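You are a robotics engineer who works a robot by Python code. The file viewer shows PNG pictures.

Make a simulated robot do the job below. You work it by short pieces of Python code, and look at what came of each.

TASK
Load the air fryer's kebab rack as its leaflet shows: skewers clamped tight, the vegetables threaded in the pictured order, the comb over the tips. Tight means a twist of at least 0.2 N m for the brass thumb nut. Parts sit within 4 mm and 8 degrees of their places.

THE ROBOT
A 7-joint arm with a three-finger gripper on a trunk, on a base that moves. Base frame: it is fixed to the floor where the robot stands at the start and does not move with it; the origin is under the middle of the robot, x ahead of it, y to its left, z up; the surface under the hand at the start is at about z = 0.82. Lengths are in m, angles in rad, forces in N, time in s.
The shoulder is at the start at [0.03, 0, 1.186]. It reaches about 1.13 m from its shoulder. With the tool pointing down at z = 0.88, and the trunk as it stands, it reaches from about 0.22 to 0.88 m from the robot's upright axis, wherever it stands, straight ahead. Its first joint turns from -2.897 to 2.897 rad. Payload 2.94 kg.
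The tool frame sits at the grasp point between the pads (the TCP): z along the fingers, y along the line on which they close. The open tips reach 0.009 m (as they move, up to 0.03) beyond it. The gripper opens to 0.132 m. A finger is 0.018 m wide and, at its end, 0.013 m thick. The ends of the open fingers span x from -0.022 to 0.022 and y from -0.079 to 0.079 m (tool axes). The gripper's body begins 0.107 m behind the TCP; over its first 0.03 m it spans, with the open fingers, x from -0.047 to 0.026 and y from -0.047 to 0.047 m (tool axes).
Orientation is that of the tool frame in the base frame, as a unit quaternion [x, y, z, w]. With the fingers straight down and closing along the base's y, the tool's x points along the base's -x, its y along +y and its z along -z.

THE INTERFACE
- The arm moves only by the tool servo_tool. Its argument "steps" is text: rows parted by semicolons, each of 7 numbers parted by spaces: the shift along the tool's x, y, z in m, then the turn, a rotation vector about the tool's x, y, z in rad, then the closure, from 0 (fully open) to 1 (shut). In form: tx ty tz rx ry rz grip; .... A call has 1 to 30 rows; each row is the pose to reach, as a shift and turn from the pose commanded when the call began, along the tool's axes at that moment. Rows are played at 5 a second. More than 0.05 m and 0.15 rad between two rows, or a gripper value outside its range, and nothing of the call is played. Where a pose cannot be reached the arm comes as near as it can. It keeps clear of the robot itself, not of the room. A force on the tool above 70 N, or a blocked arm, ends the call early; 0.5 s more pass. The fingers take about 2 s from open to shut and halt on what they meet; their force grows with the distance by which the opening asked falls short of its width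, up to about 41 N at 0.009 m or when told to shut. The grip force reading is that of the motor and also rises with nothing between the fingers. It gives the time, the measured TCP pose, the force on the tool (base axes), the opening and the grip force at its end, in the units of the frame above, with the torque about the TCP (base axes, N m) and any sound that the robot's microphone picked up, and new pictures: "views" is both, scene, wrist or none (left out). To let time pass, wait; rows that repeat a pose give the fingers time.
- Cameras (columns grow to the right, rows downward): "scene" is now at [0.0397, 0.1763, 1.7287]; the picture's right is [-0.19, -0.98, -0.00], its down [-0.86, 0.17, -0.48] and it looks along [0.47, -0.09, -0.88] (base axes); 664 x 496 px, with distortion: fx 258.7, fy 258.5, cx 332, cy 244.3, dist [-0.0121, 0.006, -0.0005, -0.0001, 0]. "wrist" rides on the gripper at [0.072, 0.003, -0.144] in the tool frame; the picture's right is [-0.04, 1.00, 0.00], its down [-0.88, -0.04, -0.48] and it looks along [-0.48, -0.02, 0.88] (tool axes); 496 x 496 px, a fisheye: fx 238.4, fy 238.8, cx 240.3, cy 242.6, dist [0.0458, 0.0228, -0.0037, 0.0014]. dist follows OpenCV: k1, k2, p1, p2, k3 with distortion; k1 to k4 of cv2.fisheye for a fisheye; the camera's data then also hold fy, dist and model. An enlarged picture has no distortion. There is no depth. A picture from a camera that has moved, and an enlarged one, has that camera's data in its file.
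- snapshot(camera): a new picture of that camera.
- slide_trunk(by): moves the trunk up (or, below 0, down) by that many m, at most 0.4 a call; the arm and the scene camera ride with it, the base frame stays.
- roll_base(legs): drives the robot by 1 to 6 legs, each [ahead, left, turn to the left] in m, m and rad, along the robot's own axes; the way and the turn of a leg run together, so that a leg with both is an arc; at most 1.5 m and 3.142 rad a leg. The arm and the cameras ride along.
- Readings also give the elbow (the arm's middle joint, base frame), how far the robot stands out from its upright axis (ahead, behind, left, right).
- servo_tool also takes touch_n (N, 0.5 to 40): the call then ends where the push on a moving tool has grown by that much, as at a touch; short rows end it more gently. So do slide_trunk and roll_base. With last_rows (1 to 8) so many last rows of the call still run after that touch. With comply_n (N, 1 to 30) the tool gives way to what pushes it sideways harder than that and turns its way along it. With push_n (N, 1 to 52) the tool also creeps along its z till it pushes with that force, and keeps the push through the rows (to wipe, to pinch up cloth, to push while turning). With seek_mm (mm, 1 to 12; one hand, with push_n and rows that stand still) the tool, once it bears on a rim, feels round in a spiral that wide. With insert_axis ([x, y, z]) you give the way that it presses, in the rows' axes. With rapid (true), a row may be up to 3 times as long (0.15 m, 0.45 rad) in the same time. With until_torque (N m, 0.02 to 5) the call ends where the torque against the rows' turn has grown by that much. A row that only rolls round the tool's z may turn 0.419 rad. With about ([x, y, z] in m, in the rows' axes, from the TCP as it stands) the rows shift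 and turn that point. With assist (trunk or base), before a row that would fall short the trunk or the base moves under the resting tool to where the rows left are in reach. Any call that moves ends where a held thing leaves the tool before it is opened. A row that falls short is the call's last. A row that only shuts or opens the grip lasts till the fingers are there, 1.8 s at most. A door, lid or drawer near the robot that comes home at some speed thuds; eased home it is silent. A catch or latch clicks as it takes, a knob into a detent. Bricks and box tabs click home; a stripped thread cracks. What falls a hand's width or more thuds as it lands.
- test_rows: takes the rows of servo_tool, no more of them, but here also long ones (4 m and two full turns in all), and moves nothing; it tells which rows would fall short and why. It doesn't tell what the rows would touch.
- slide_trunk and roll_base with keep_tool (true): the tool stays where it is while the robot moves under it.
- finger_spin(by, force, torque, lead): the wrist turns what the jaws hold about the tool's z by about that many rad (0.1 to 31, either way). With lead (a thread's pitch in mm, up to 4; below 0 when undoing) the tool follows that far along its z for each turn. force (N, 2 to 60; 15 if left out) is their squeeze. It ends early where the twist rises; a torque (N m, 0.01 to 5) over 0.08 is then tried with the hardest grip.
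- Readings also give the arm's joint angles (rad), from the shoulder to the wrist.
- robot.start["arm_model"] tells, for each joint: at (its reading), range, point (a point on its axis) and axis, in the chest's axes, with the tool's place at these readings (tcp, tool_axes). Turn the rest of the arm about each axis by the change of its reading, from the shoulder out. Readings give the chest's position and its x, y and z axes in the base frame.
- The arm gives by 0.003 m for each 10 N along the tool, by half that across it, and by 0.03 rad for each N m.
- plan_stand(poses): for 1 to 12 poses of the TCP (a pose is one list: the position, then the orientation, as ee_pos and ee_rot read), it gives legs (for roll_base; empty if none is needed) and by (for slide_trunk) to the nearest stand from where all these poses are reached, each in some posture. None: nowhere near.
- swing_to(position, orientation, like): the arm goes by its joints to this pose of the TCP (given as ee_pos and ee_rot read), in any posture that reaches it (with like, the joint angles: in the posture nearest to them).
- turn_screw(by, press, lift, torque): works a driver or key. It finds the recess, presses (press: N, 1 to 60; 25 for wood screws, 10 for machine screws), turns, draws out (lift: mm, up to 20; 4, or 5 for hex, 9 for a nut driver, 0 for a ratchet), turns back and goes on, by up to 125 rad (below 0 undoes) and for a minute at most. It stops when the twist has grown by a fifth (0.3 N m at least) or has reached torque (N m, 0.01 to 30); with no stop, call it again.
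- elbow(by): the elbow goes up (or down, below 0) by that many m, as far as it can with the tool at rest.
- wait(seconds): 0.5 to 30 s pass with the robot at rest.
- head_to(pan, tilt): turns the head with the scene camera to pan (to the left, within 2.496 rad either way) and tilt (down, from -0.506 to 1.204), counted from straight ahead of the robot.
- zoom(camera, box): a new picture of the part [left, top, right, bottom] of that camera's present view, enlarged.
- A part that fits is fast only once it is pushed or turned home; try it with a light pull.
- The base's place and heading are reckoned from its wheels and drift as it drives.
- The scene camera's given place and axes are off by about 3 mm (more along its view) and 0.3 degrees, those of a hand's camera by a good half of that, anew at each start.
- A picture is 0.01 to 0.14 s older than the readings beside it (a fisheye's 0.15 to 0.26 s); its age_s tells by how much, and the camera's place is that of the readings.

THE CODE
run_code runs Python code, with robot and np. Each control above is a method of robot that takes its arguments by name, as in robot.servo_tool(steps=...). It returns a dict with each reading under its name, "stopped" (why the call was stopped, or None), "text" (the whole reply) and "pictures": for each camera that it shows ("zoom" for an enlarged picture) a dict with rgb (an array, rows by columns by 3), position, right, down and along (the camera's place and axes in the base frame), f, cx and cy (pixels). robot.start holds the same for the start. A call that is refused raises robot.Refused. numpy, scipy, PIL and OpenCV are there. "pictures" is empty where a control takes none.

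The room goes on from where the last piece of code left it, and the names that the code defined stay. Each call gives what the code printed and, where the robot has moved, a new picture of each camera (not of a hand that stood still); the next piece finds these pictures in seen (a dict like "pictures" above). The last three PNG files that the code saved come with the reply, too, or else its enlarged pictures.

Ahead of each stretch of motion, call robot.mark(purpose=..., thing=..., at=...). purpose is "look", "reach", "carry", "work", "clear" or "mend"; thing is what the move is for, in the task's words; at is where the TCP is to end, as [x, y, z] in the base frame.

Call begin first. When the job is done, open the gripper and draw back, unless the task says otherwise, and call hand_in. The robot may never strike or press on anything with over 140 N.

Request:
begin()

```text
The code runs in /workdir/runs/start0.
time_s: 0.0
ee_pos: [0.434, -0.2468, 1.0903]
ee_rot: [0.0, 1.0, -0.001, -0.001]
force: [0.0, 0.0, 0.3]
ft_torque: [-0.02, -0.01, -0.02]
width: 0.1323
grasp_force: 0.0
joint angles: [0.553, 0.007, 0.401, 1.873, 0.002, 0.859, -0.555]
elbow: [0.1412, -0.067, 1.598]
trunk travel left (down, up): [-0.25, 0.29]
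robot x, y, heading: [0.0011, -0.0004, 0.006]
stands out: [0.499, 0.27, 0.273, 0.335]
chest position: [0.0043, -0.0018, 1.1862]
chest axes: [[1.0, 0.0, -0.0031], [0.0, 1.0, 0.0007], [0.0031, -0.0007, 1.0]]
head pan, tilt: [-0.194, 1.065]
at 0 s; pictures: scene, wrist
```

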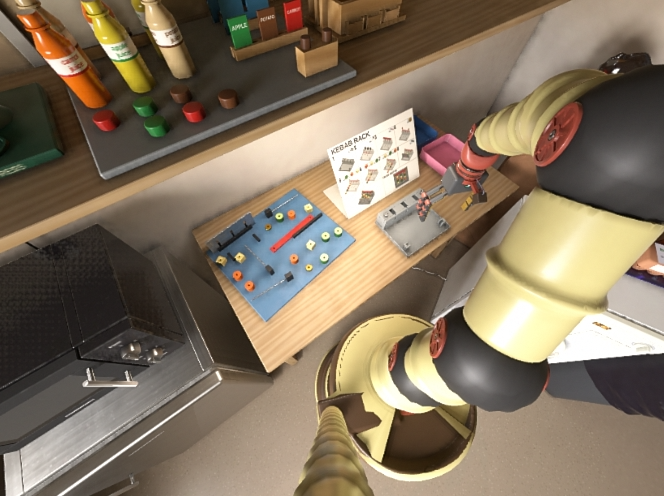

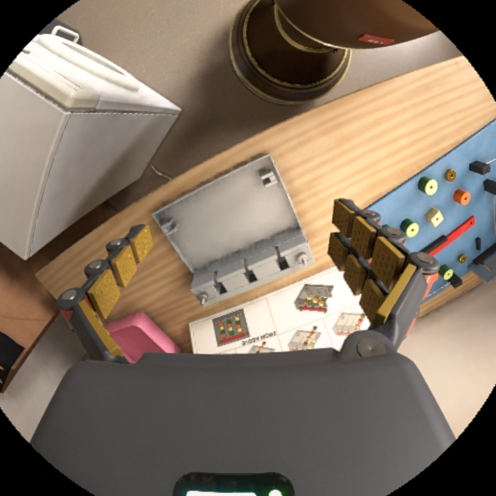

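```python
from PIL import Image
print(robot.start.keys())
print(robot.start['arm_model'])
for k,v in robot.start['pictures'].items():
    print(k,{a:b for a,b in v.items() if a!='rgb'})
z1=robot.zoom(camera='scene',box=[320,100,430,220])
z2=robot.zoom(camera='scene',box=[200,180,360,325])
z3=robot.zoom(camera='scene',box=[365,175,465,265])
for z in (z1,z2,z3):
    p=z['pictures']['zoom']; print(p['rgb'].shape,{a:b for a,b in p.items() if a!='rgb'})
```

```text
dict_keys(['stopped', 'text', 'time_s', 'ee_pos', 'ee_rot', 'force', 'ft_torque', 'width', 'grasp_force', 'joint angles', 'elbow', 'trunk travel left (down, up)', 'robot x, y, heading', 'stands out', 'chest position', 'chest axes', 'head pan, tilt', 'pictures', 'arm_model'])
{'at': [0.55309, 0.00768, 0.40055, 1.87204, 0.0014, 0.85957, -0.55414], 'range': [[-2.86234, 2.86234], [-1.46608, 2.05949], [-0.45379, 1.65806], [0.03491, 2.56563], [-2.86234, 2.86234], [-2.00713, 2.00713], [-3.00197, 3.00197]], 'point': [[0.0268, 0.0007, -0.1768], [0.0263, 0.0008, 0.0012], [0.027, 0.0, 0.2248], [0.1344, -0.0665, 0.4139], [0.2429, -0.1334, 0.3597], [0.4247, -0.2454, 0.1775], [0.4251, -0.2455, 0.1075]], 'axis': [[0.0031, -0.0007, -1.0], [0.5254, 0.8509, 0.0011], [0.5254, 0.8509, 0.0011], [0.5254, 0.8509, 0.0011], [0.6475, -0.399, -0.6492], [0.5262, 0.8504, 0.0022], [0.0052, -0.0006, -1.0]], 'slides': [False, False, False, False, False, False, False], 'tcp': [0.4261, -0.2456, -0.0905], 'tool_axes': [[-1.0, -0.0001, -0.0052], [-0.0001, 1.0, -0.0006], [0.0052, -0.0006, -1.0]]}
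scene {'position': array([0.0397, 0.1763, 1.7287]), 'right': array([-1.917e-01, -9.815e-01, -1.000e-04]), 'down': array([-0.8597,  0.1679, -0.4823]), 'along': array([ 0.4734, -0.0924, -0.876 ]), 'f': 258.7, 'cx': 332.0, 'cy': 244.3, 'fy': 258.5, 'dist': array([-0.0121,  0.006 , -0.0005, -0.0001,  0.    ]), 'model': 'radial', 'age_s': 0.037}
wrist {'position': array([ 0.3611, -0.2437,  1.2329]), 'right': array([4.47e-02, 9.99e-01, 4.00e-04]), 'down': array([ 0.8791, -0.0394,  0.4749]), 'along': array([ 0.4745, -0.0209, -0.8801]), 'f': 238.4, 'cx': 240.3, 'cy': 242.6, 'fy': 238.8, 'dist': array([ 0.0458,  0.0228, -0.0037,  0.0014]), 'model': 'fisheye', 'age_s': 0.233}
(498, 664, 3) {'position': array([0.0397, 0.1763, 1.7287]), 'right': array([-1.917e-01, -9.815e-01, -1.000e-04]), 'down': array([-0.8597,  0.1679, -0.4823]), 'along': array([ 0.4734, -0.0924, -0.876 ]), 'f': 1068.5, 'cx': 153.4, 'cy': 598.2, 'age_s': 0.037}
(498, 664, 3) {'position': array([0.0397, 0.1763, 1.7287]), 'right': array([-1.917e-01, -9.815e-01, -1.000e-04]), 'down': array([-0.8597,  0.1679, -0.4823]), 'along': array([ 0.4734, -0.0924, -0.876 ]), 'f': 884.8, 'cx': 510.5, 'cy': 220.5, 'age_s': 0.037}
(498, 664, 3) {'position': array([0.0397, 0.1763, 1.7287]), 'right': array([-1.917e-01, -9.815e-01, -1.000e-04]), 'down': array([-0.8597,  0.1679, -0.4823]), 'along': array([ 0.4734, -0.0924, -0.876 ]), 'f': 1426.2, 'cx': -127.0, 'cy': 383.3, 'age_s': 0.037}
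at 0 s; pictures: 002_zoom.png, 003_zoom.png, 004_zoom.png
```

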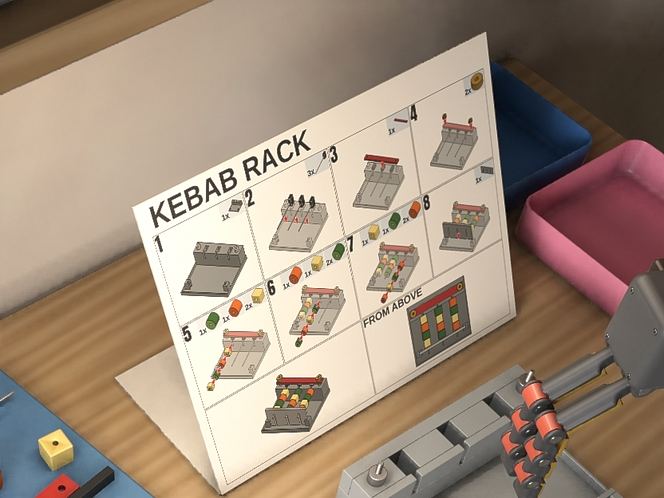

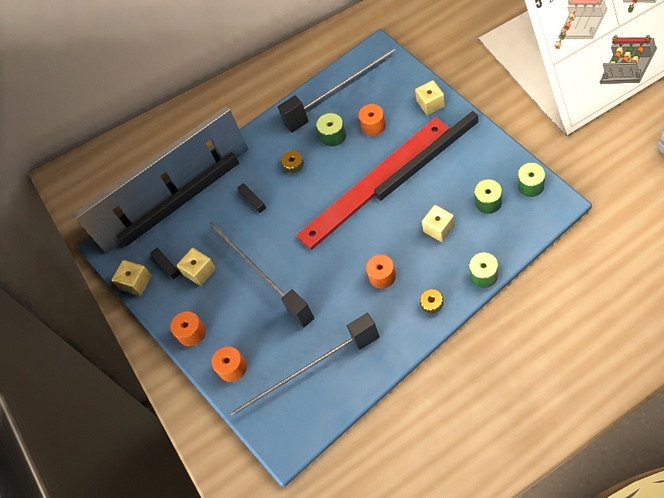

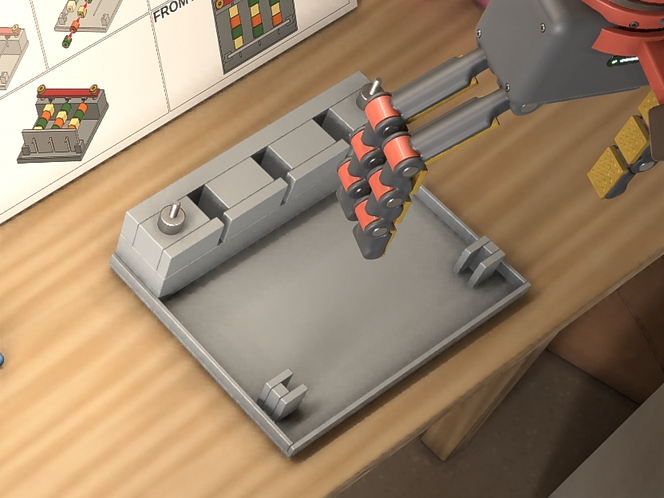

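```python
import cv2, os
print(os.getcwd())
def Z(cam,box,name=None):
    z=robot.zoom(camera=cam,box=box)['pictures']['zoom']
    return z
a=Z('scene',[330,145,380,185])
b=Z('scene',[370,120,420,160])
c=Z('scene',[335,165,385,205])
```

```text
/workdir/runs/start0
at 0 s; pictures: 005_zoom.png, 006_zoom.png, 007_zoom.png
```

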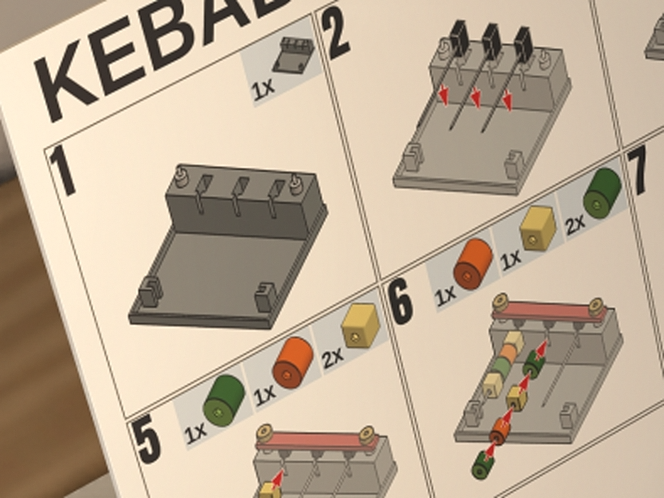

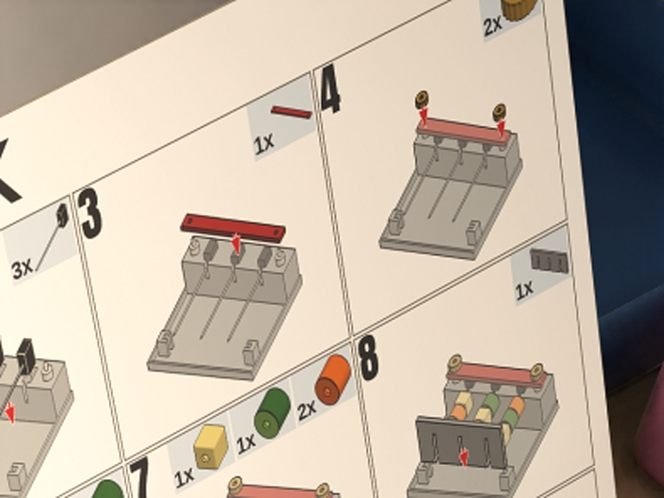

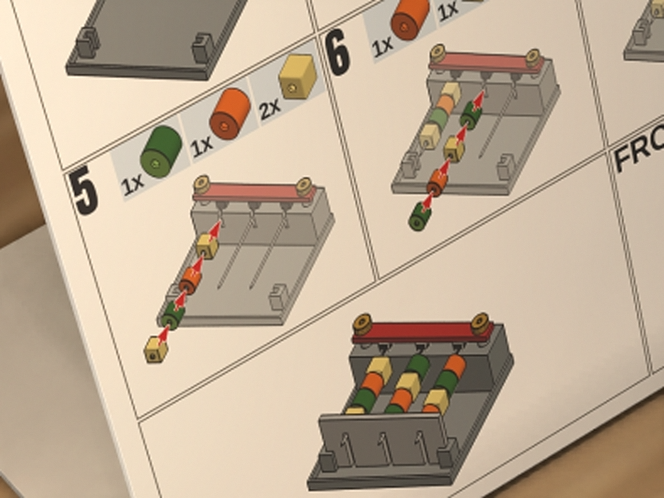

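```python
a=Z('scene',[372,140,422,178])
b=Z('scene',[380,160,420,190])
c=Z('wrist',[185,265,365,365])
```

```text
at 0 s; pictures: 008_zoom.png, 009_zoom.png, 010_zoom.png
```

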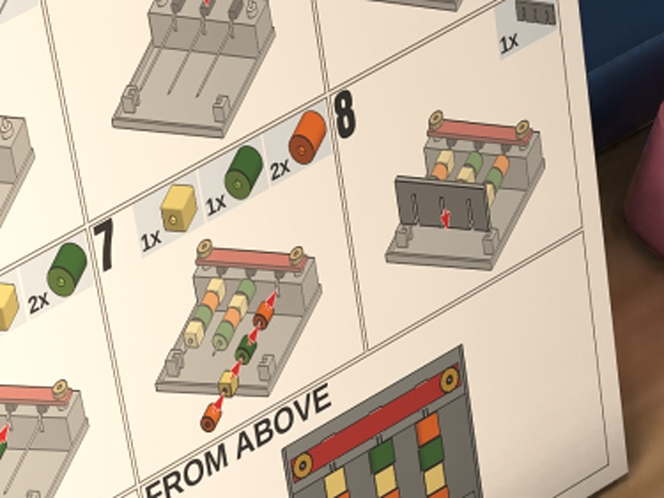

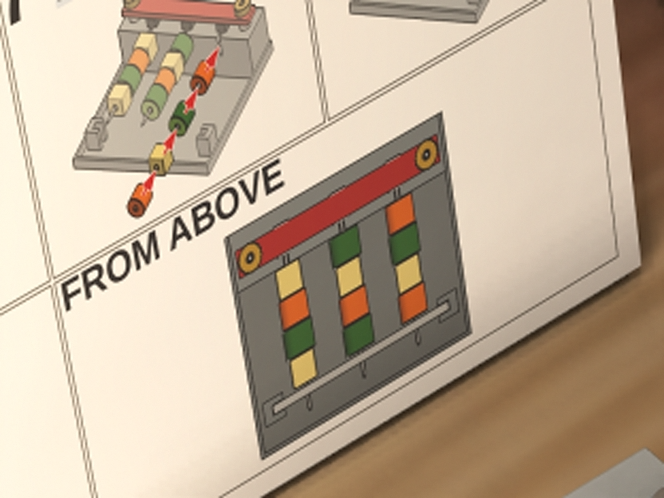

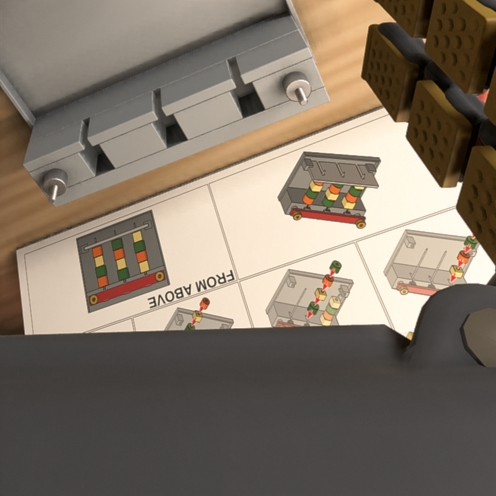

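```python
a=Z('scene',[203,208,268,268])
b=Z('scene',[258,186,323,246])
c=Z('scene',[240,245,305,305])
```

```text
at 0 s; pictures: 011_zoom.png, 012_zoom.png, 013_zoom.png
```

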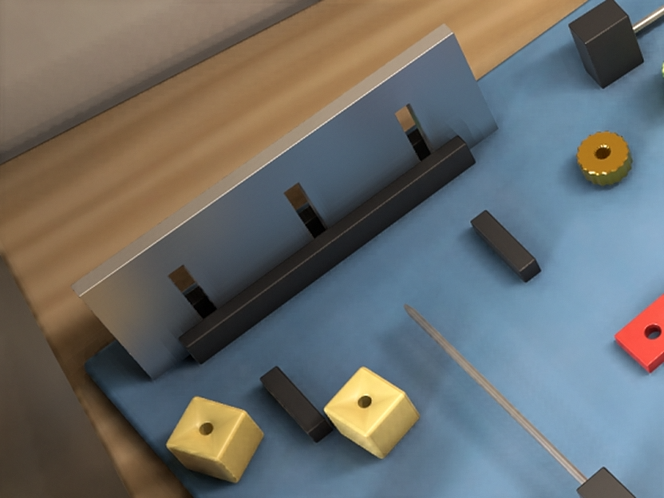

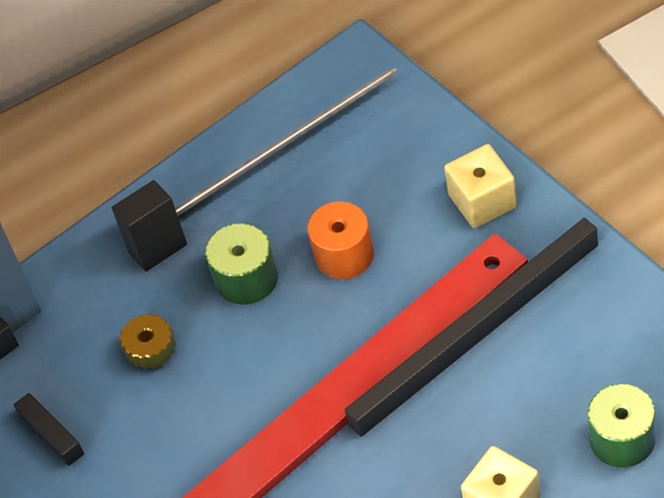

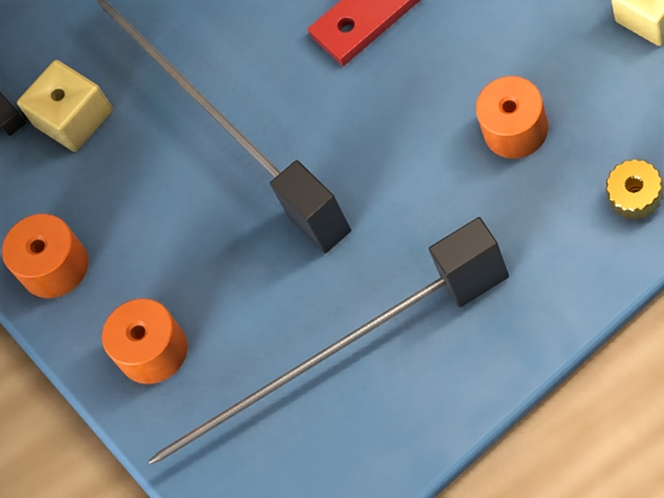

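```python
a=Z('scene',[285,215,350,275])
b=Z('wrist',[145,145,325,320])
c=Z('wrist',[385,140,495,295])
```

```text
at 0 s; pictures: 014_zoom.png, 015_zoom.png, 016_zoom.png
```

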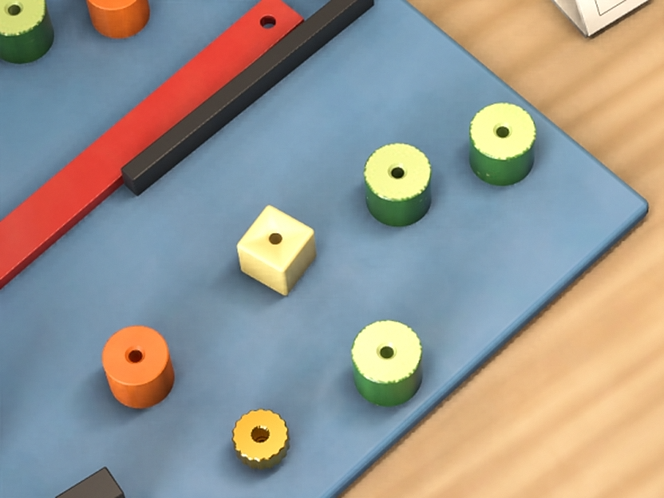

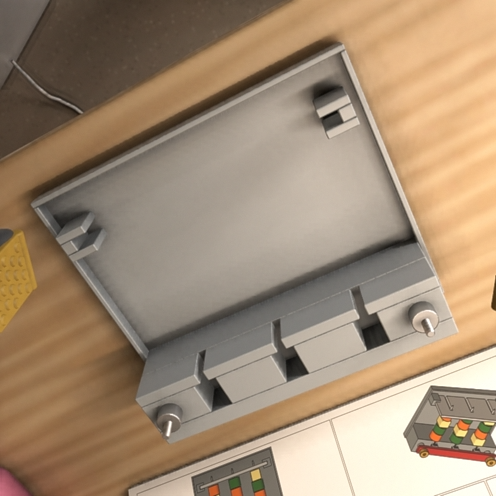

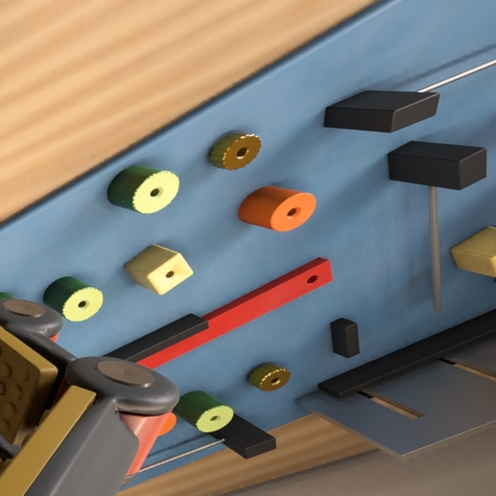

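```python
from scipy.spatial.transform import Rotation as Rot
from PIL import Image, ImageDraw
def ray(p,u,v):
    f=p['f']; fy=p.get('fy',f)
    if 'dist' in p and p.get('model')=='fisheye':
        K=np.array([[f,0,p['cx']],[0,fy,p['cy']],[0,0,1.]])
        xy=cv2.fisheye.undistortPoints(np.array([[[u,v]]],float),K,np.array(p['dist'],float))[0,0]
    elif 'dist' in p:
        K=np.array([[f,0,p['cx']],[0,fy,p['cy']],[0,0,1.]])
        xy=cv2.undistortPoints(np.array([[[u,v]]],float),K,np.array(p['dist'],float))[0,0]
    else:
        xy=np.array([(u-p['cx'])/f,(v-p['cy'])/fy])
    d=p['right']*xy[0]+p['down']*xy[1]+p['along']
    return np.array(p['position']),d/np.linalg.norm(d)
def proj(p,X):
    X=np.atleast_2d(X)-p['position']
    c=np.stack([X@p['right'],X@p['down'],X@p['along']],1)
    f=p['f']; fy=p.get('fy',f)
    if 'dist' in p and p.get('model')=='fisheye':
        r=np.hypot(c[:,0],c[:,1]); th=np.arctan2(r,c[:,2]); k=p['dist']
        td=th*(1+k[0]*th**2+k[1]*th**4+k[2]*th**6+k[3]*th**8)
        x=c[:,0]/np.maximum(r,1e-12)*td; y=c[:,1]/np.maximum(r,1e-12)*td
    elif 'dist' in p:
        x=c[:,0]/c[:,2]; y=c[:,1]/c[:,2]; k=p['dist']; r2=x*x+y*y
        s=1+k[0]*r2+k[1]*r2**2+k[4]*r2**3
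        x,y=x*s+2*k[2]*x*y+k[3]*(r2+2*x*x), y*s+k[2]*(r2+2*y*y)+2*k[3]*x*y
    else:
        x=c[:,0]/c[:,2]; y=c[:,1]/c[:,2]
    return np.stack([x*f+p['cx'],y*fy+p['cy']],1)
def onz(p,u,v,z):
    o,d=ray(p,u,v); return o+d*(z-o[2])/d[2]
def tri(*obs):
    A=np.zeros((3,3)); b=np.zeros(3); rs=[]
    for p,u,v in obs:
        o,d=ray(p,u,v); M=np.eye(3)-np.outer(d,d); A+=M; b+=M@o; rs.append((o,M))
    X=np.linalg.solve(A,b)
    return X,[round(1000*np.linalg.norm(M@(X-o)),2) for o,M in rs]
np.set_printoptions(precision=4,suppress=True,linewidth=160)
def save(p,name,scale=1):
    im=Image.fromarray(p['rgb'] if isinstance(p,dict) else p)
    if scale!=1: im=im.resize((int(im.width*scale),int(im.height*scale)),Image.LANCZOS)
    im.save(name)
S_rack=Z('scene',[372,190,456,260]); W_rack=Z('wrist',[145,145,325,320])
for p in (S_rack,W_rack): print({a:b for a,b in p.items() if a!='rgb'})
save(S_rack,'a.png',2); save(W_rack,'b.png',2)
```

```text
{'position': array([0.0397, 0.1763, 1.7287]), 'right': array([-0.1917, -0.9815, -0.0001]), 'down': array([-0.8597,  0.1679, -0.4823]), 'along': array([ 0.4734, -0.0924, -0.876 ]), 'f': 1833.3, 'cx': -250.5, 'cy': 385.8, 'age_s': 0.037}
{'position': array([ 0.3611, -0.2437,  1.2329]), 'right': array([0.0447, 0.999 , 0.0004]), 'down': array([ 0.8791, -0.0394,  0.4749]), 'along': array([ 0.4745, -0.0209, -0.8801]), 'f': 598.9, 'cx': 263.7, 'cy': 277.8, 'age_s': 0.233}
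at 0 s; pictures: a.png, b.png
```

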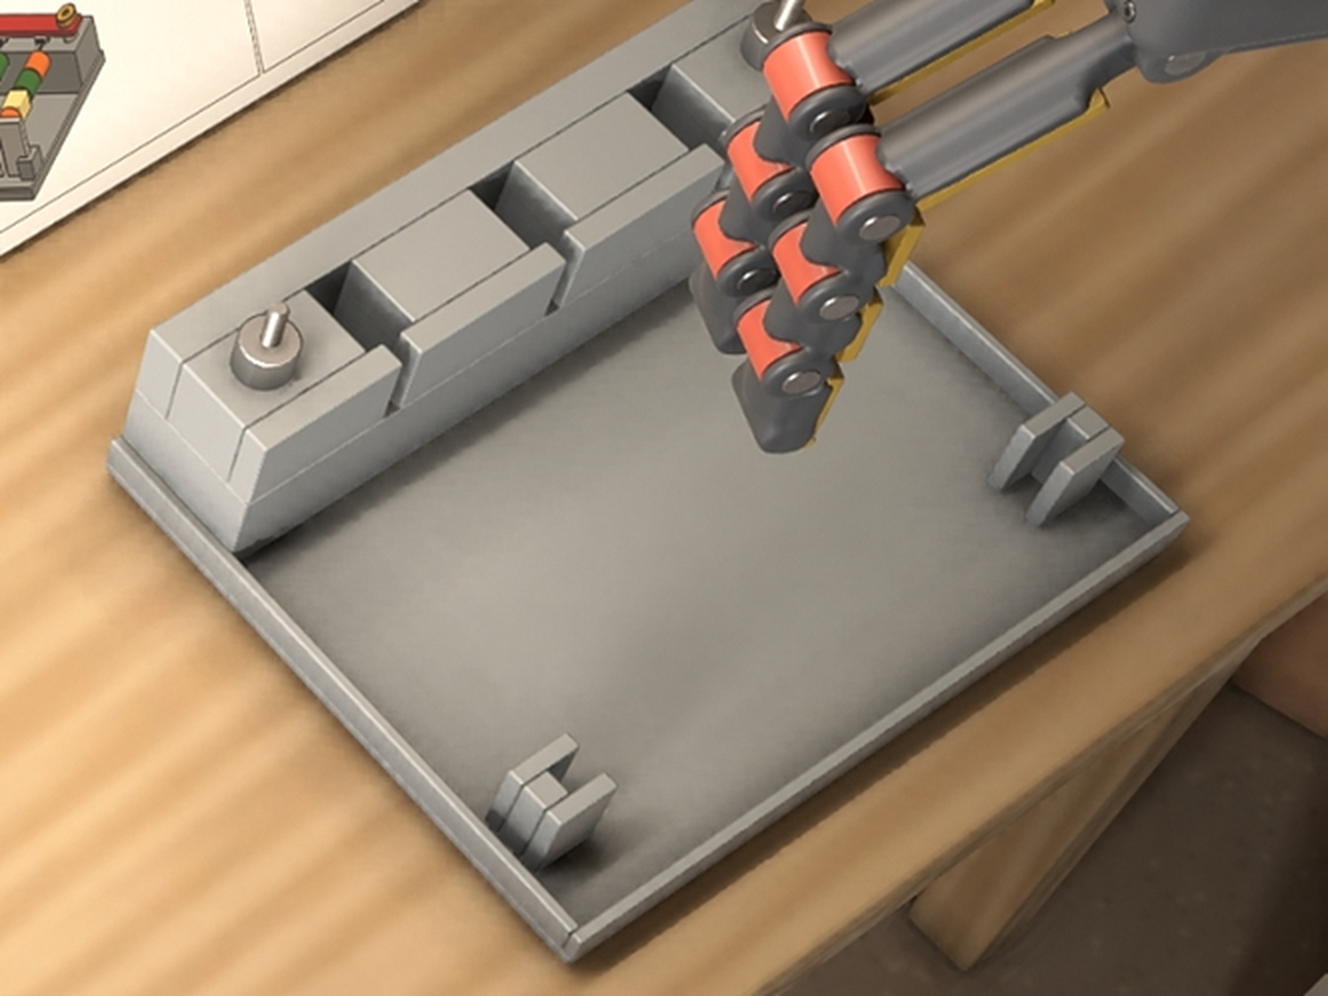

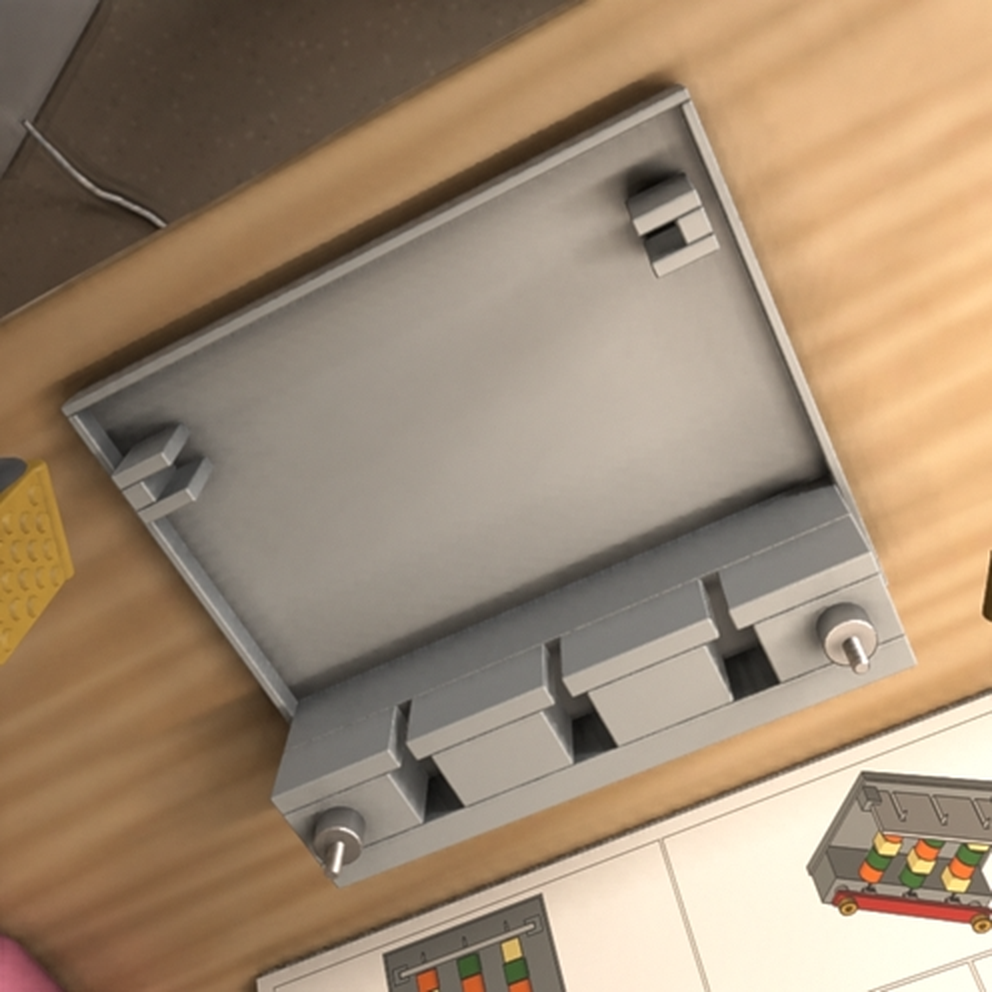

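```python
def h(u,v,s=2): return ((u+.5)/s-.5,(v+.5)/s-.5)
pts={'studL':((279,310),(861,668)),
'blk_backL':((152,331),(917,664)),
'blk_frontL':((266,449),(873,552)),
'trayFL':((571,951),(686,87)),
'trayFR':((1189,519),(63,408)),
'pocketL_backL':((303,289),(778,683)),
'pocketL_backR':((353,260),(735,701)),
'pocketM_backL':((470,189),(617,746)),
'pocketM_backR':((516,161),(574,763)),
'pocketR_backL':((626,91),(465,806)),
'pocketR_backR':((672,63),(423,823)),
'slotL_frontL':((401,365),(729,610)),
'slotL_frontR':((415,353),(711,617)),
'slotM_frontL':((566,262),(564,676)),
'slotM_frontR':((581,252),(547,683)),
'guideL_in_back':((568,733),(659,277)),
'guideL_in_front':((616,786),(635,218)),
'guideR_out_front':((1124,441),(111,476)),
'guideR_out_back':((1073,393),(146,523)),
}
RP={}
for k,(a,b) in pts.items():
    X,r=tri((S_rack,*h(*a)),(W_rack,*h(*b))); RP[k]=X; print(k,X,r)
```

```text
studL [ 0.5807 -0.1463  0.912 ] [np.float64(0.84), np.float64(0.84)]
blk_backL [ 0.5974 -0.1193  0.8864] [np.float64(0.94), np.float64(0.94)]
blk_frontL [ 0.5521 -0.1388  0.8875] [np.float64(1.13), np.float64(1.13)]
trayFL [ 0.4138 -0.1952  0.8293] [np.float64(1.33), np.float64(1.33)]
trayFR [ 0.5097 -0.414   0.8354] [np.float64(1.26), np.float64(1.26)]
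pocketL_backL [ 0.6052 -0.1663  0.8835] [np.float64(0.92), np.float64(0.92)]
pocketL_backR [ 0.6098 -0.1818  0.887 ] [np.float64(0.97), np.float64(0.97)]
pocketM_backL [ 0.6292 -0.2234  0.8848] [np.float64(0.9), np.float64(0.9)]
pocketM_backR [ 0.6356 -0.2391  0.8857] [np.float64(0.98), np.float64(0.98)]
pocketR_backL [ 0.6562 -0.2805  0.8827] [np.float64(0.94), np.float64(0.94)]
pocketR_backR [ 0.663  -0.2969  0.8835] [np.float64(0.95), np.float64(0.95)]
slotL_frontL [ 0.5735 -0.1848  0.8853] [np.float64(1.04), np.float64(1.04)]
slotL_frontR [ 0.5773 -0.1906  0.8837] [np.float64(1.34), np.float64(1.34)]
slotM_frontL [ 0.598  -0.2415  0.8855] [np.float64(1.38), np.float64(1.38)]
slotM_frontR [ 0.6016 -0.2476  0.8841] [np.float64(1.31), np.float64(1.31)]
guideL_in_back [ 0.4672 -0.2059  0.8538] [np.float64(1.11), np.float64(1.11)]
guideL_in_front [ 0.4485 -0.2134  0.854 ] [np.float64(1.46), np.float64(1.46)]
guideR_out_front [ 0.5309 -0.3973  0.8489] [np.float64(1.37), np.float64(1.37)]
guideR_out_back [ 0.549  -0.3885  0.8501] [np.float64(1.07), np.float64(1.07)]
at 0 s; pictures: none, as the robot has not moved
```

```python
S_hand=Z('scene',[410,110,530,230]); W_f2=Z('wrist',[315,185,455,335]); W_f1=Z('wrist',[50,210,170,340])
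save(S_hand,'a.png',2); save(W_f2,'b.png',2); save(W_f1,'c.png',2)
```

```text
at 0 s; pictures: a.png, b.png, c.png
```

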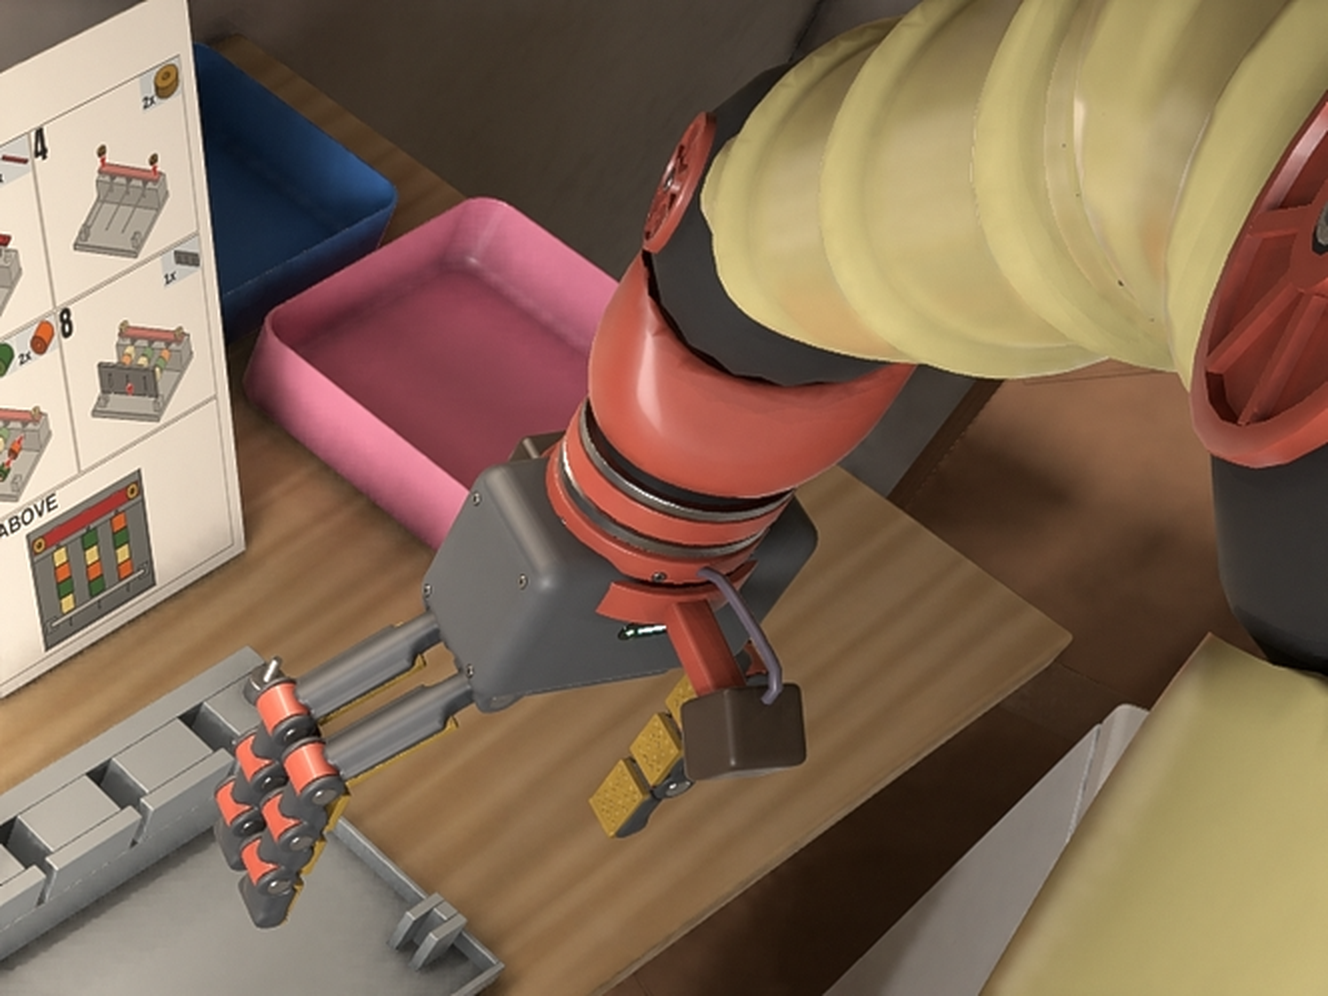

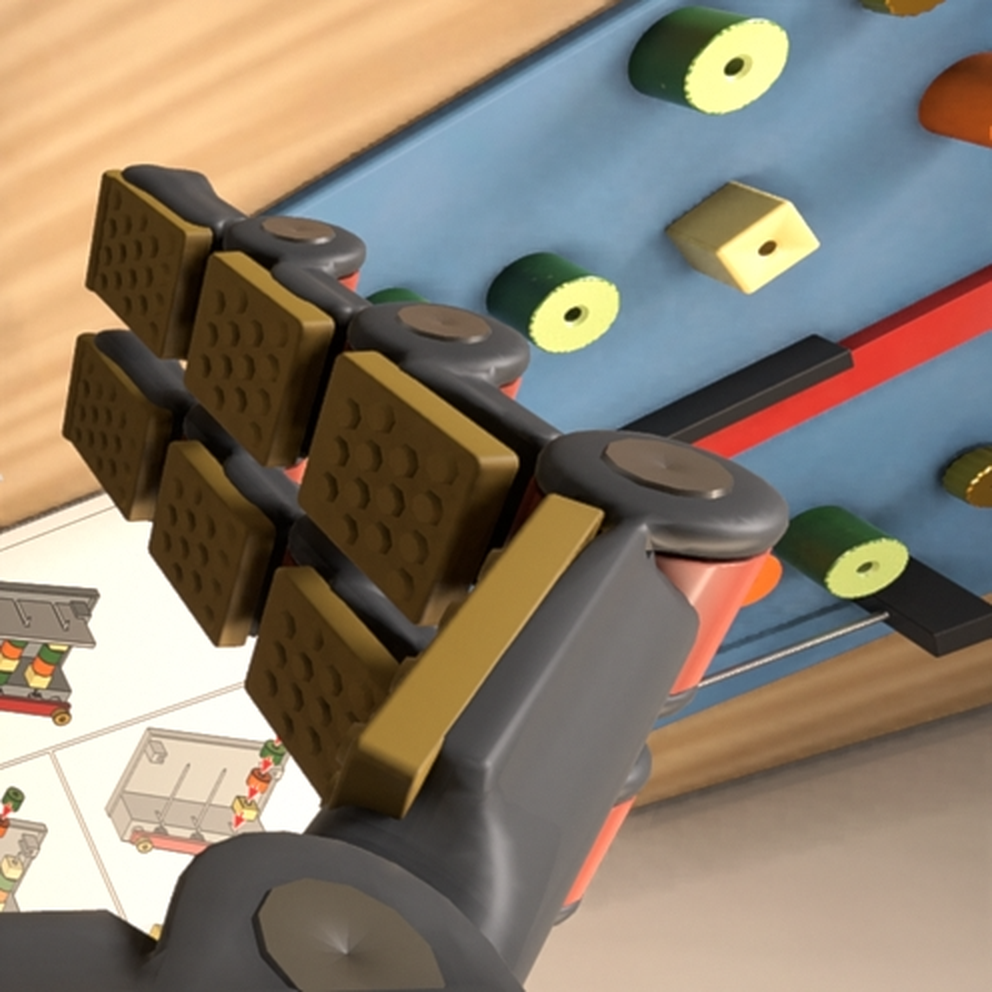

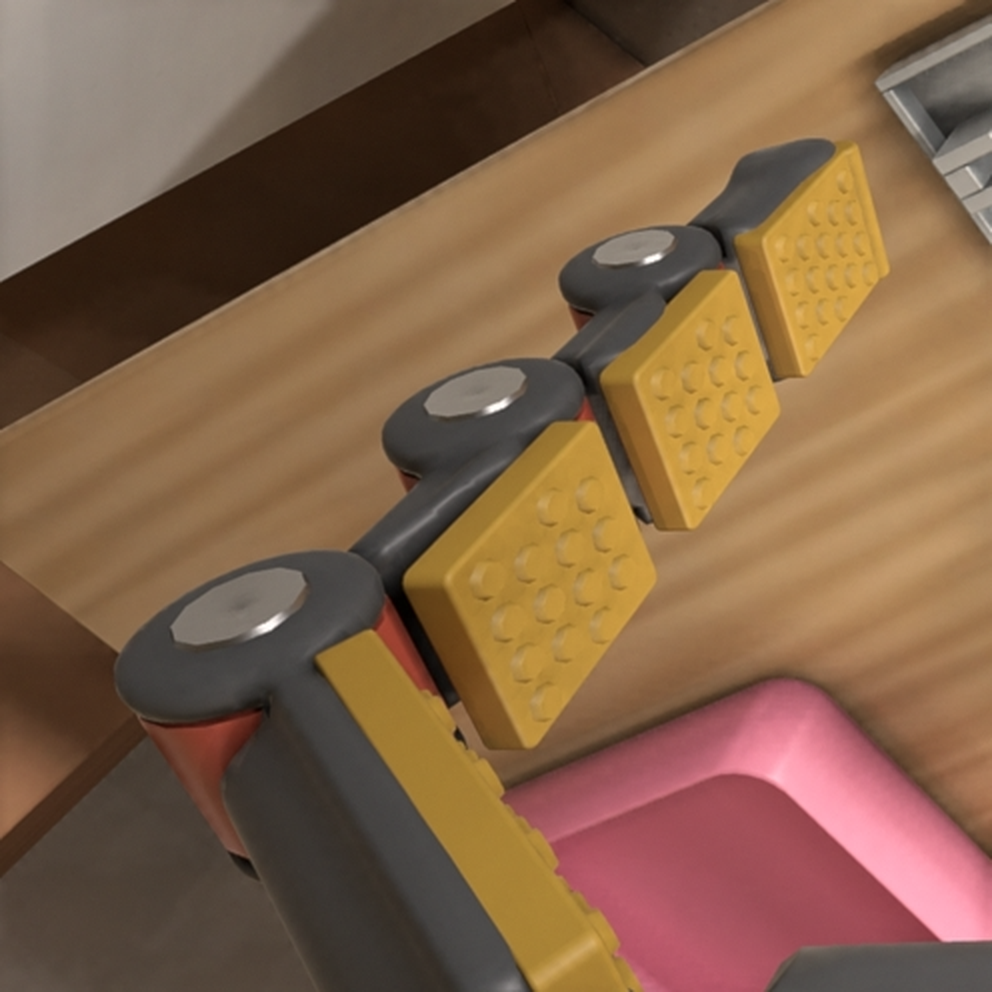

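```python
st=robot.start
def pose(r): return np.array(r['ee_pos'],float),Rot.from_quat(r['ee_rot']).as_matrix()
P0,R0=pose(st); print(st['ee_pos'],st['ee_rot'])
def ontool(p,u,v,P,R,axis,val):
    o,d=ray(p,u,v); o=R.T@(o-P); d=R.T@d
    return o+d*(val-o[axis])/d[axis]
print('two finger side')
for n,(u,v) in dict(A_tip_hi=(103,172),A_tip_lo=(86,287),A_base_hi=(186,232),A_base_lo=(163,356),B_tip_hi=(79,335),B_tip_lo=(62,433),B_base_lo=(130,519),A3_base_hi=(478,458),A3_base_lo=(420,624),A2_tip_hi=(214,254),A2_base_hi=(305,322)).items():
    print(n,ontool(W_f2,*h(u,v),P0,R0,1,0.0662))
print('thumb')
for n,(u,v) in dict(tip_hi=(857,144),tip_lo=(889,272),base_hi=(765,232),base_lo=(806,375),p3_base_hi=(443,580),p3_base_lo=(531,748)).items():
    print(n,ontool(W_f1,*h(u,v),P0,R0,1,-0.0662))
S0=robot.snapshot(camera='scene')['pictures']['scene']; W0=robot.snapshot(camera='wrist')['pictures']['wrist']
save(S0,'a.png',2); save(W0,'b.png',2)
```

```text
[0.434, -0.2468, 1.0903] [0.0, 1.0, -0.001, -0.001]
two finger side
A_tip_hi [0.022  0.0662 0.0093]
A_tip_lo [0.0043 0.0662 0.0088]
A_base_hi [ 0.0231  0.0662 -0.0175]
A_base_lo [ 0.0064  0.0662 -0.018 ]
B_tip_hi [-0.0036  0.0662  0.0086]
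B_tip_lo [-0.0215  0.0662  0.0091]
B_base_lo [-0.0191  0.0662 -0.018 ]
A3_base_hi [ 0.024   0.0662 -0.0699]
A3_base_lo [ 0.0075  0.0662 -0.0703]
A2_tip_hi [ 0.0231  0.0662 -0.0249]
A2_base_hi [ 0.0237  0.0662 -0.0444]
thumb
tip_hi [ 0.0089 -0.0662  0.0089]
tip_lo [-0.0087 -0.0662  0.0087]
base_hi [ 0.0105 -0.0662 -0.017 ]
base_lo [-0.0069 -0.0662 -0.0175]
p3_base_hi [ 0.0115 -0.0662 -0.0704]
p3_base_lo [-0.0053 -0.0662 -0.07  ]
at 0 s; pictures: a.png, b.png
```

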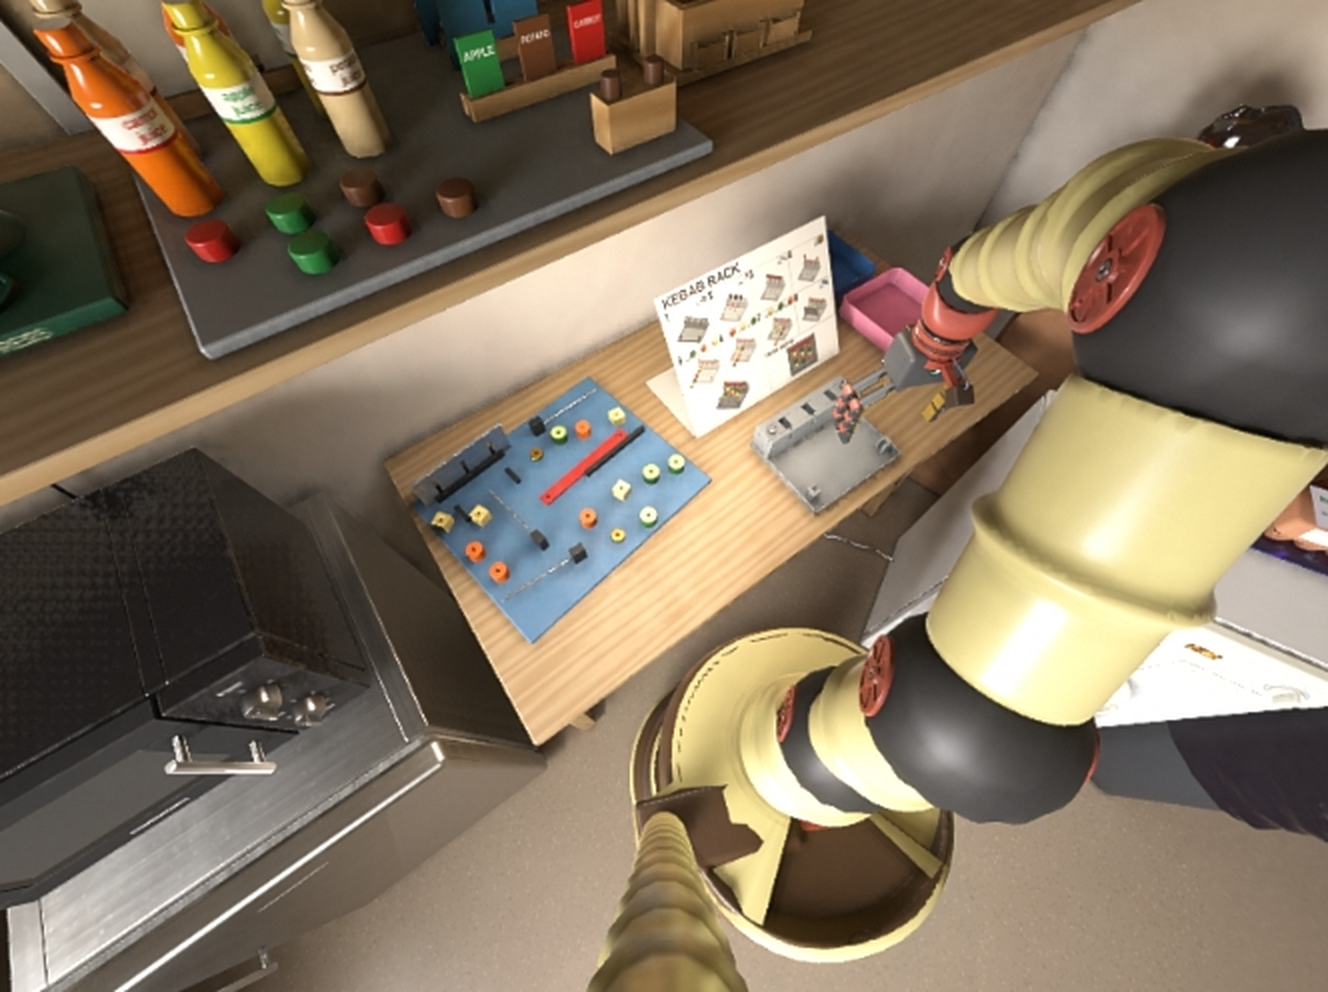

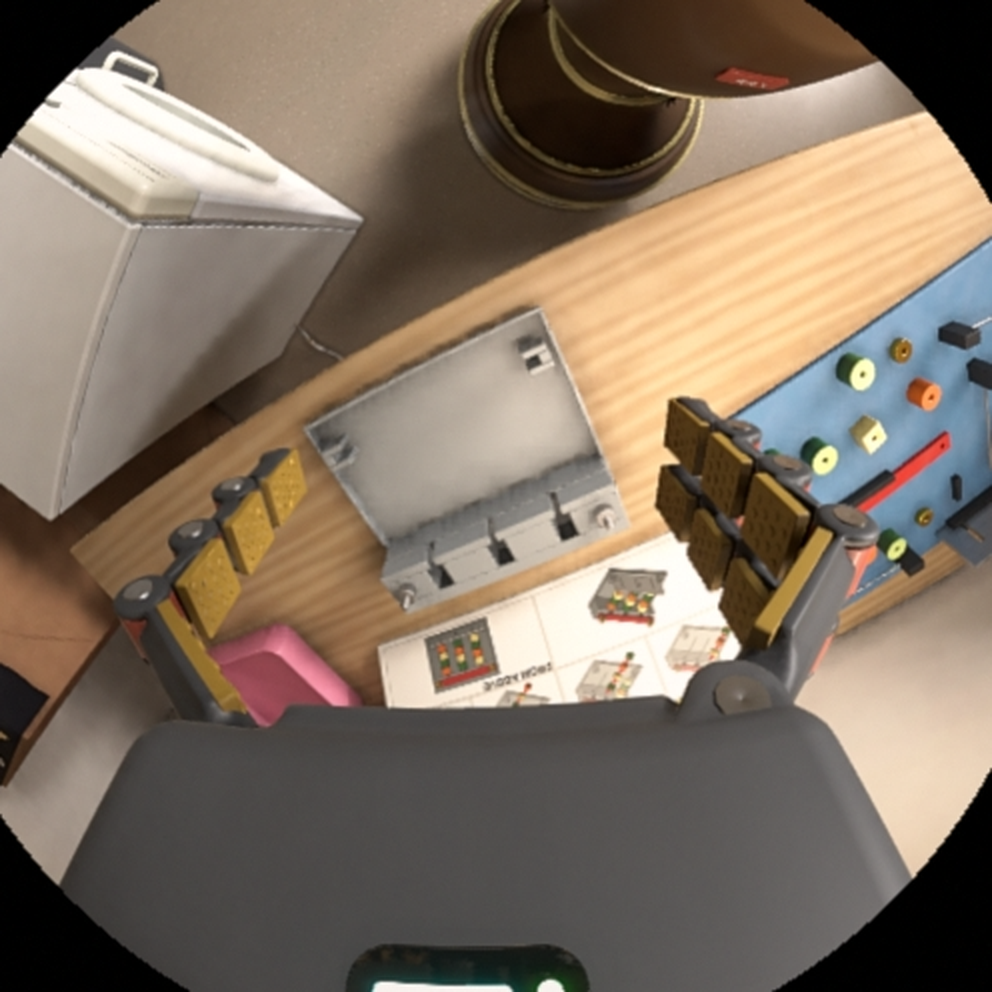

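```python
for n,(u,v) in dict(BL=(385,462),FL=(537,745),FR=(1037,373),BR=(838,230),Bm=(650,322)).items(): print(n,onz(S0,*h(u,v),0.82))
print('table FR',tri((S0,*h(1037,373)),(W0,*h(71,551))))
print('washer back',tri((S0,*h(1053,390)),(W0,*h(52,520))))
print('washer foot',tri((S0,*h(863,640)),(W0,*h(362,219))), onz(W0,*h(362,219),0))
for z in (0.8,0.85,0.9): print('washer top corner',onz(W0,*h(135,222),z),onz(W0,*h(52,520),z))
# shelf
BL=onz(S0,*h(385,462),0.82); BR=onz(S0,*h(838,230),0.82)
t=(BR-BL)/np.linalg.norm(BR-BL); nrm=np.array([-t[1],t[0],0]); print(t,nrm, nrm@BL)
for off in (0,0.03,0.08):
    o,d=ray(S0,*h(60,146)); s=(nrm@BL+off-nrm@o)/(nrm@d); X=o+s*d
    F=onz(S0,*h(500,265),X[2]); print(off,X,'front',F,nrm@F)
```

```text
BL [0.7045 0.6362 0.82  ]
FL [0.1159 0.3667 0.82  ]
FR [ 0.6655 -0.8189  0.82  ]
BR [ 1.2457 -0.5508  0.82  ]
Bm [0.9949 0.0259 0.82  ]
table FR (array([ 0.6487, -0.7958,  0.8401]), [np.float64(2.44), np.float64(2.44)])
washer back (array([ 0.6023, -0.8106,  0.8349]), [np.float64(1.06), np.float64(1.06)])
washer foot (array([ 0.2778, -0.5116,  0.0743]), [np.float64(4.04), np.float64(4.04)]) [ 0.2698 -0.5323  0.    ]
washer top corner [ 0.2902 -0.5758  0.8   ] [ 0.6221 -0.8592  0.8   ]
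washer top corner [ 0.2984 -0.5374  0.85  ] [ 0.5919 -0.7881  0.85  ]
washer top corner [ 0.3066 -0.4991  0.9   ] [ 0.5618 -0.717   0.9   ]
[ 0.4149 -0.9099  0.    ] [0.9099 0.4149 0.    ] 0.9049346085797992
0 [0.6925 0.6624 1.4426] front [0.4295 0.2396 1.4426] 0.4902045163250454
0.03 [0.7171 0.6807 1.4318] front [0.4442 0.242  1.4318] 0.5045674287881884
0.08 [0.7582 0.7113 1.4138] front [0.4687 0.246  1.4138] 0.5285056162267595
at 0 s; pictures: none, as the robot has not moved
```

```python
S_m1=Z('scene',[255,215,345,290]); W_m1=Z('wrist',[395,150,495,280])
save(S_m1,'a.png',2); save(W_m1,'b.png',2)
```

```text
at 0 s; pictures: a.png, b.png
```

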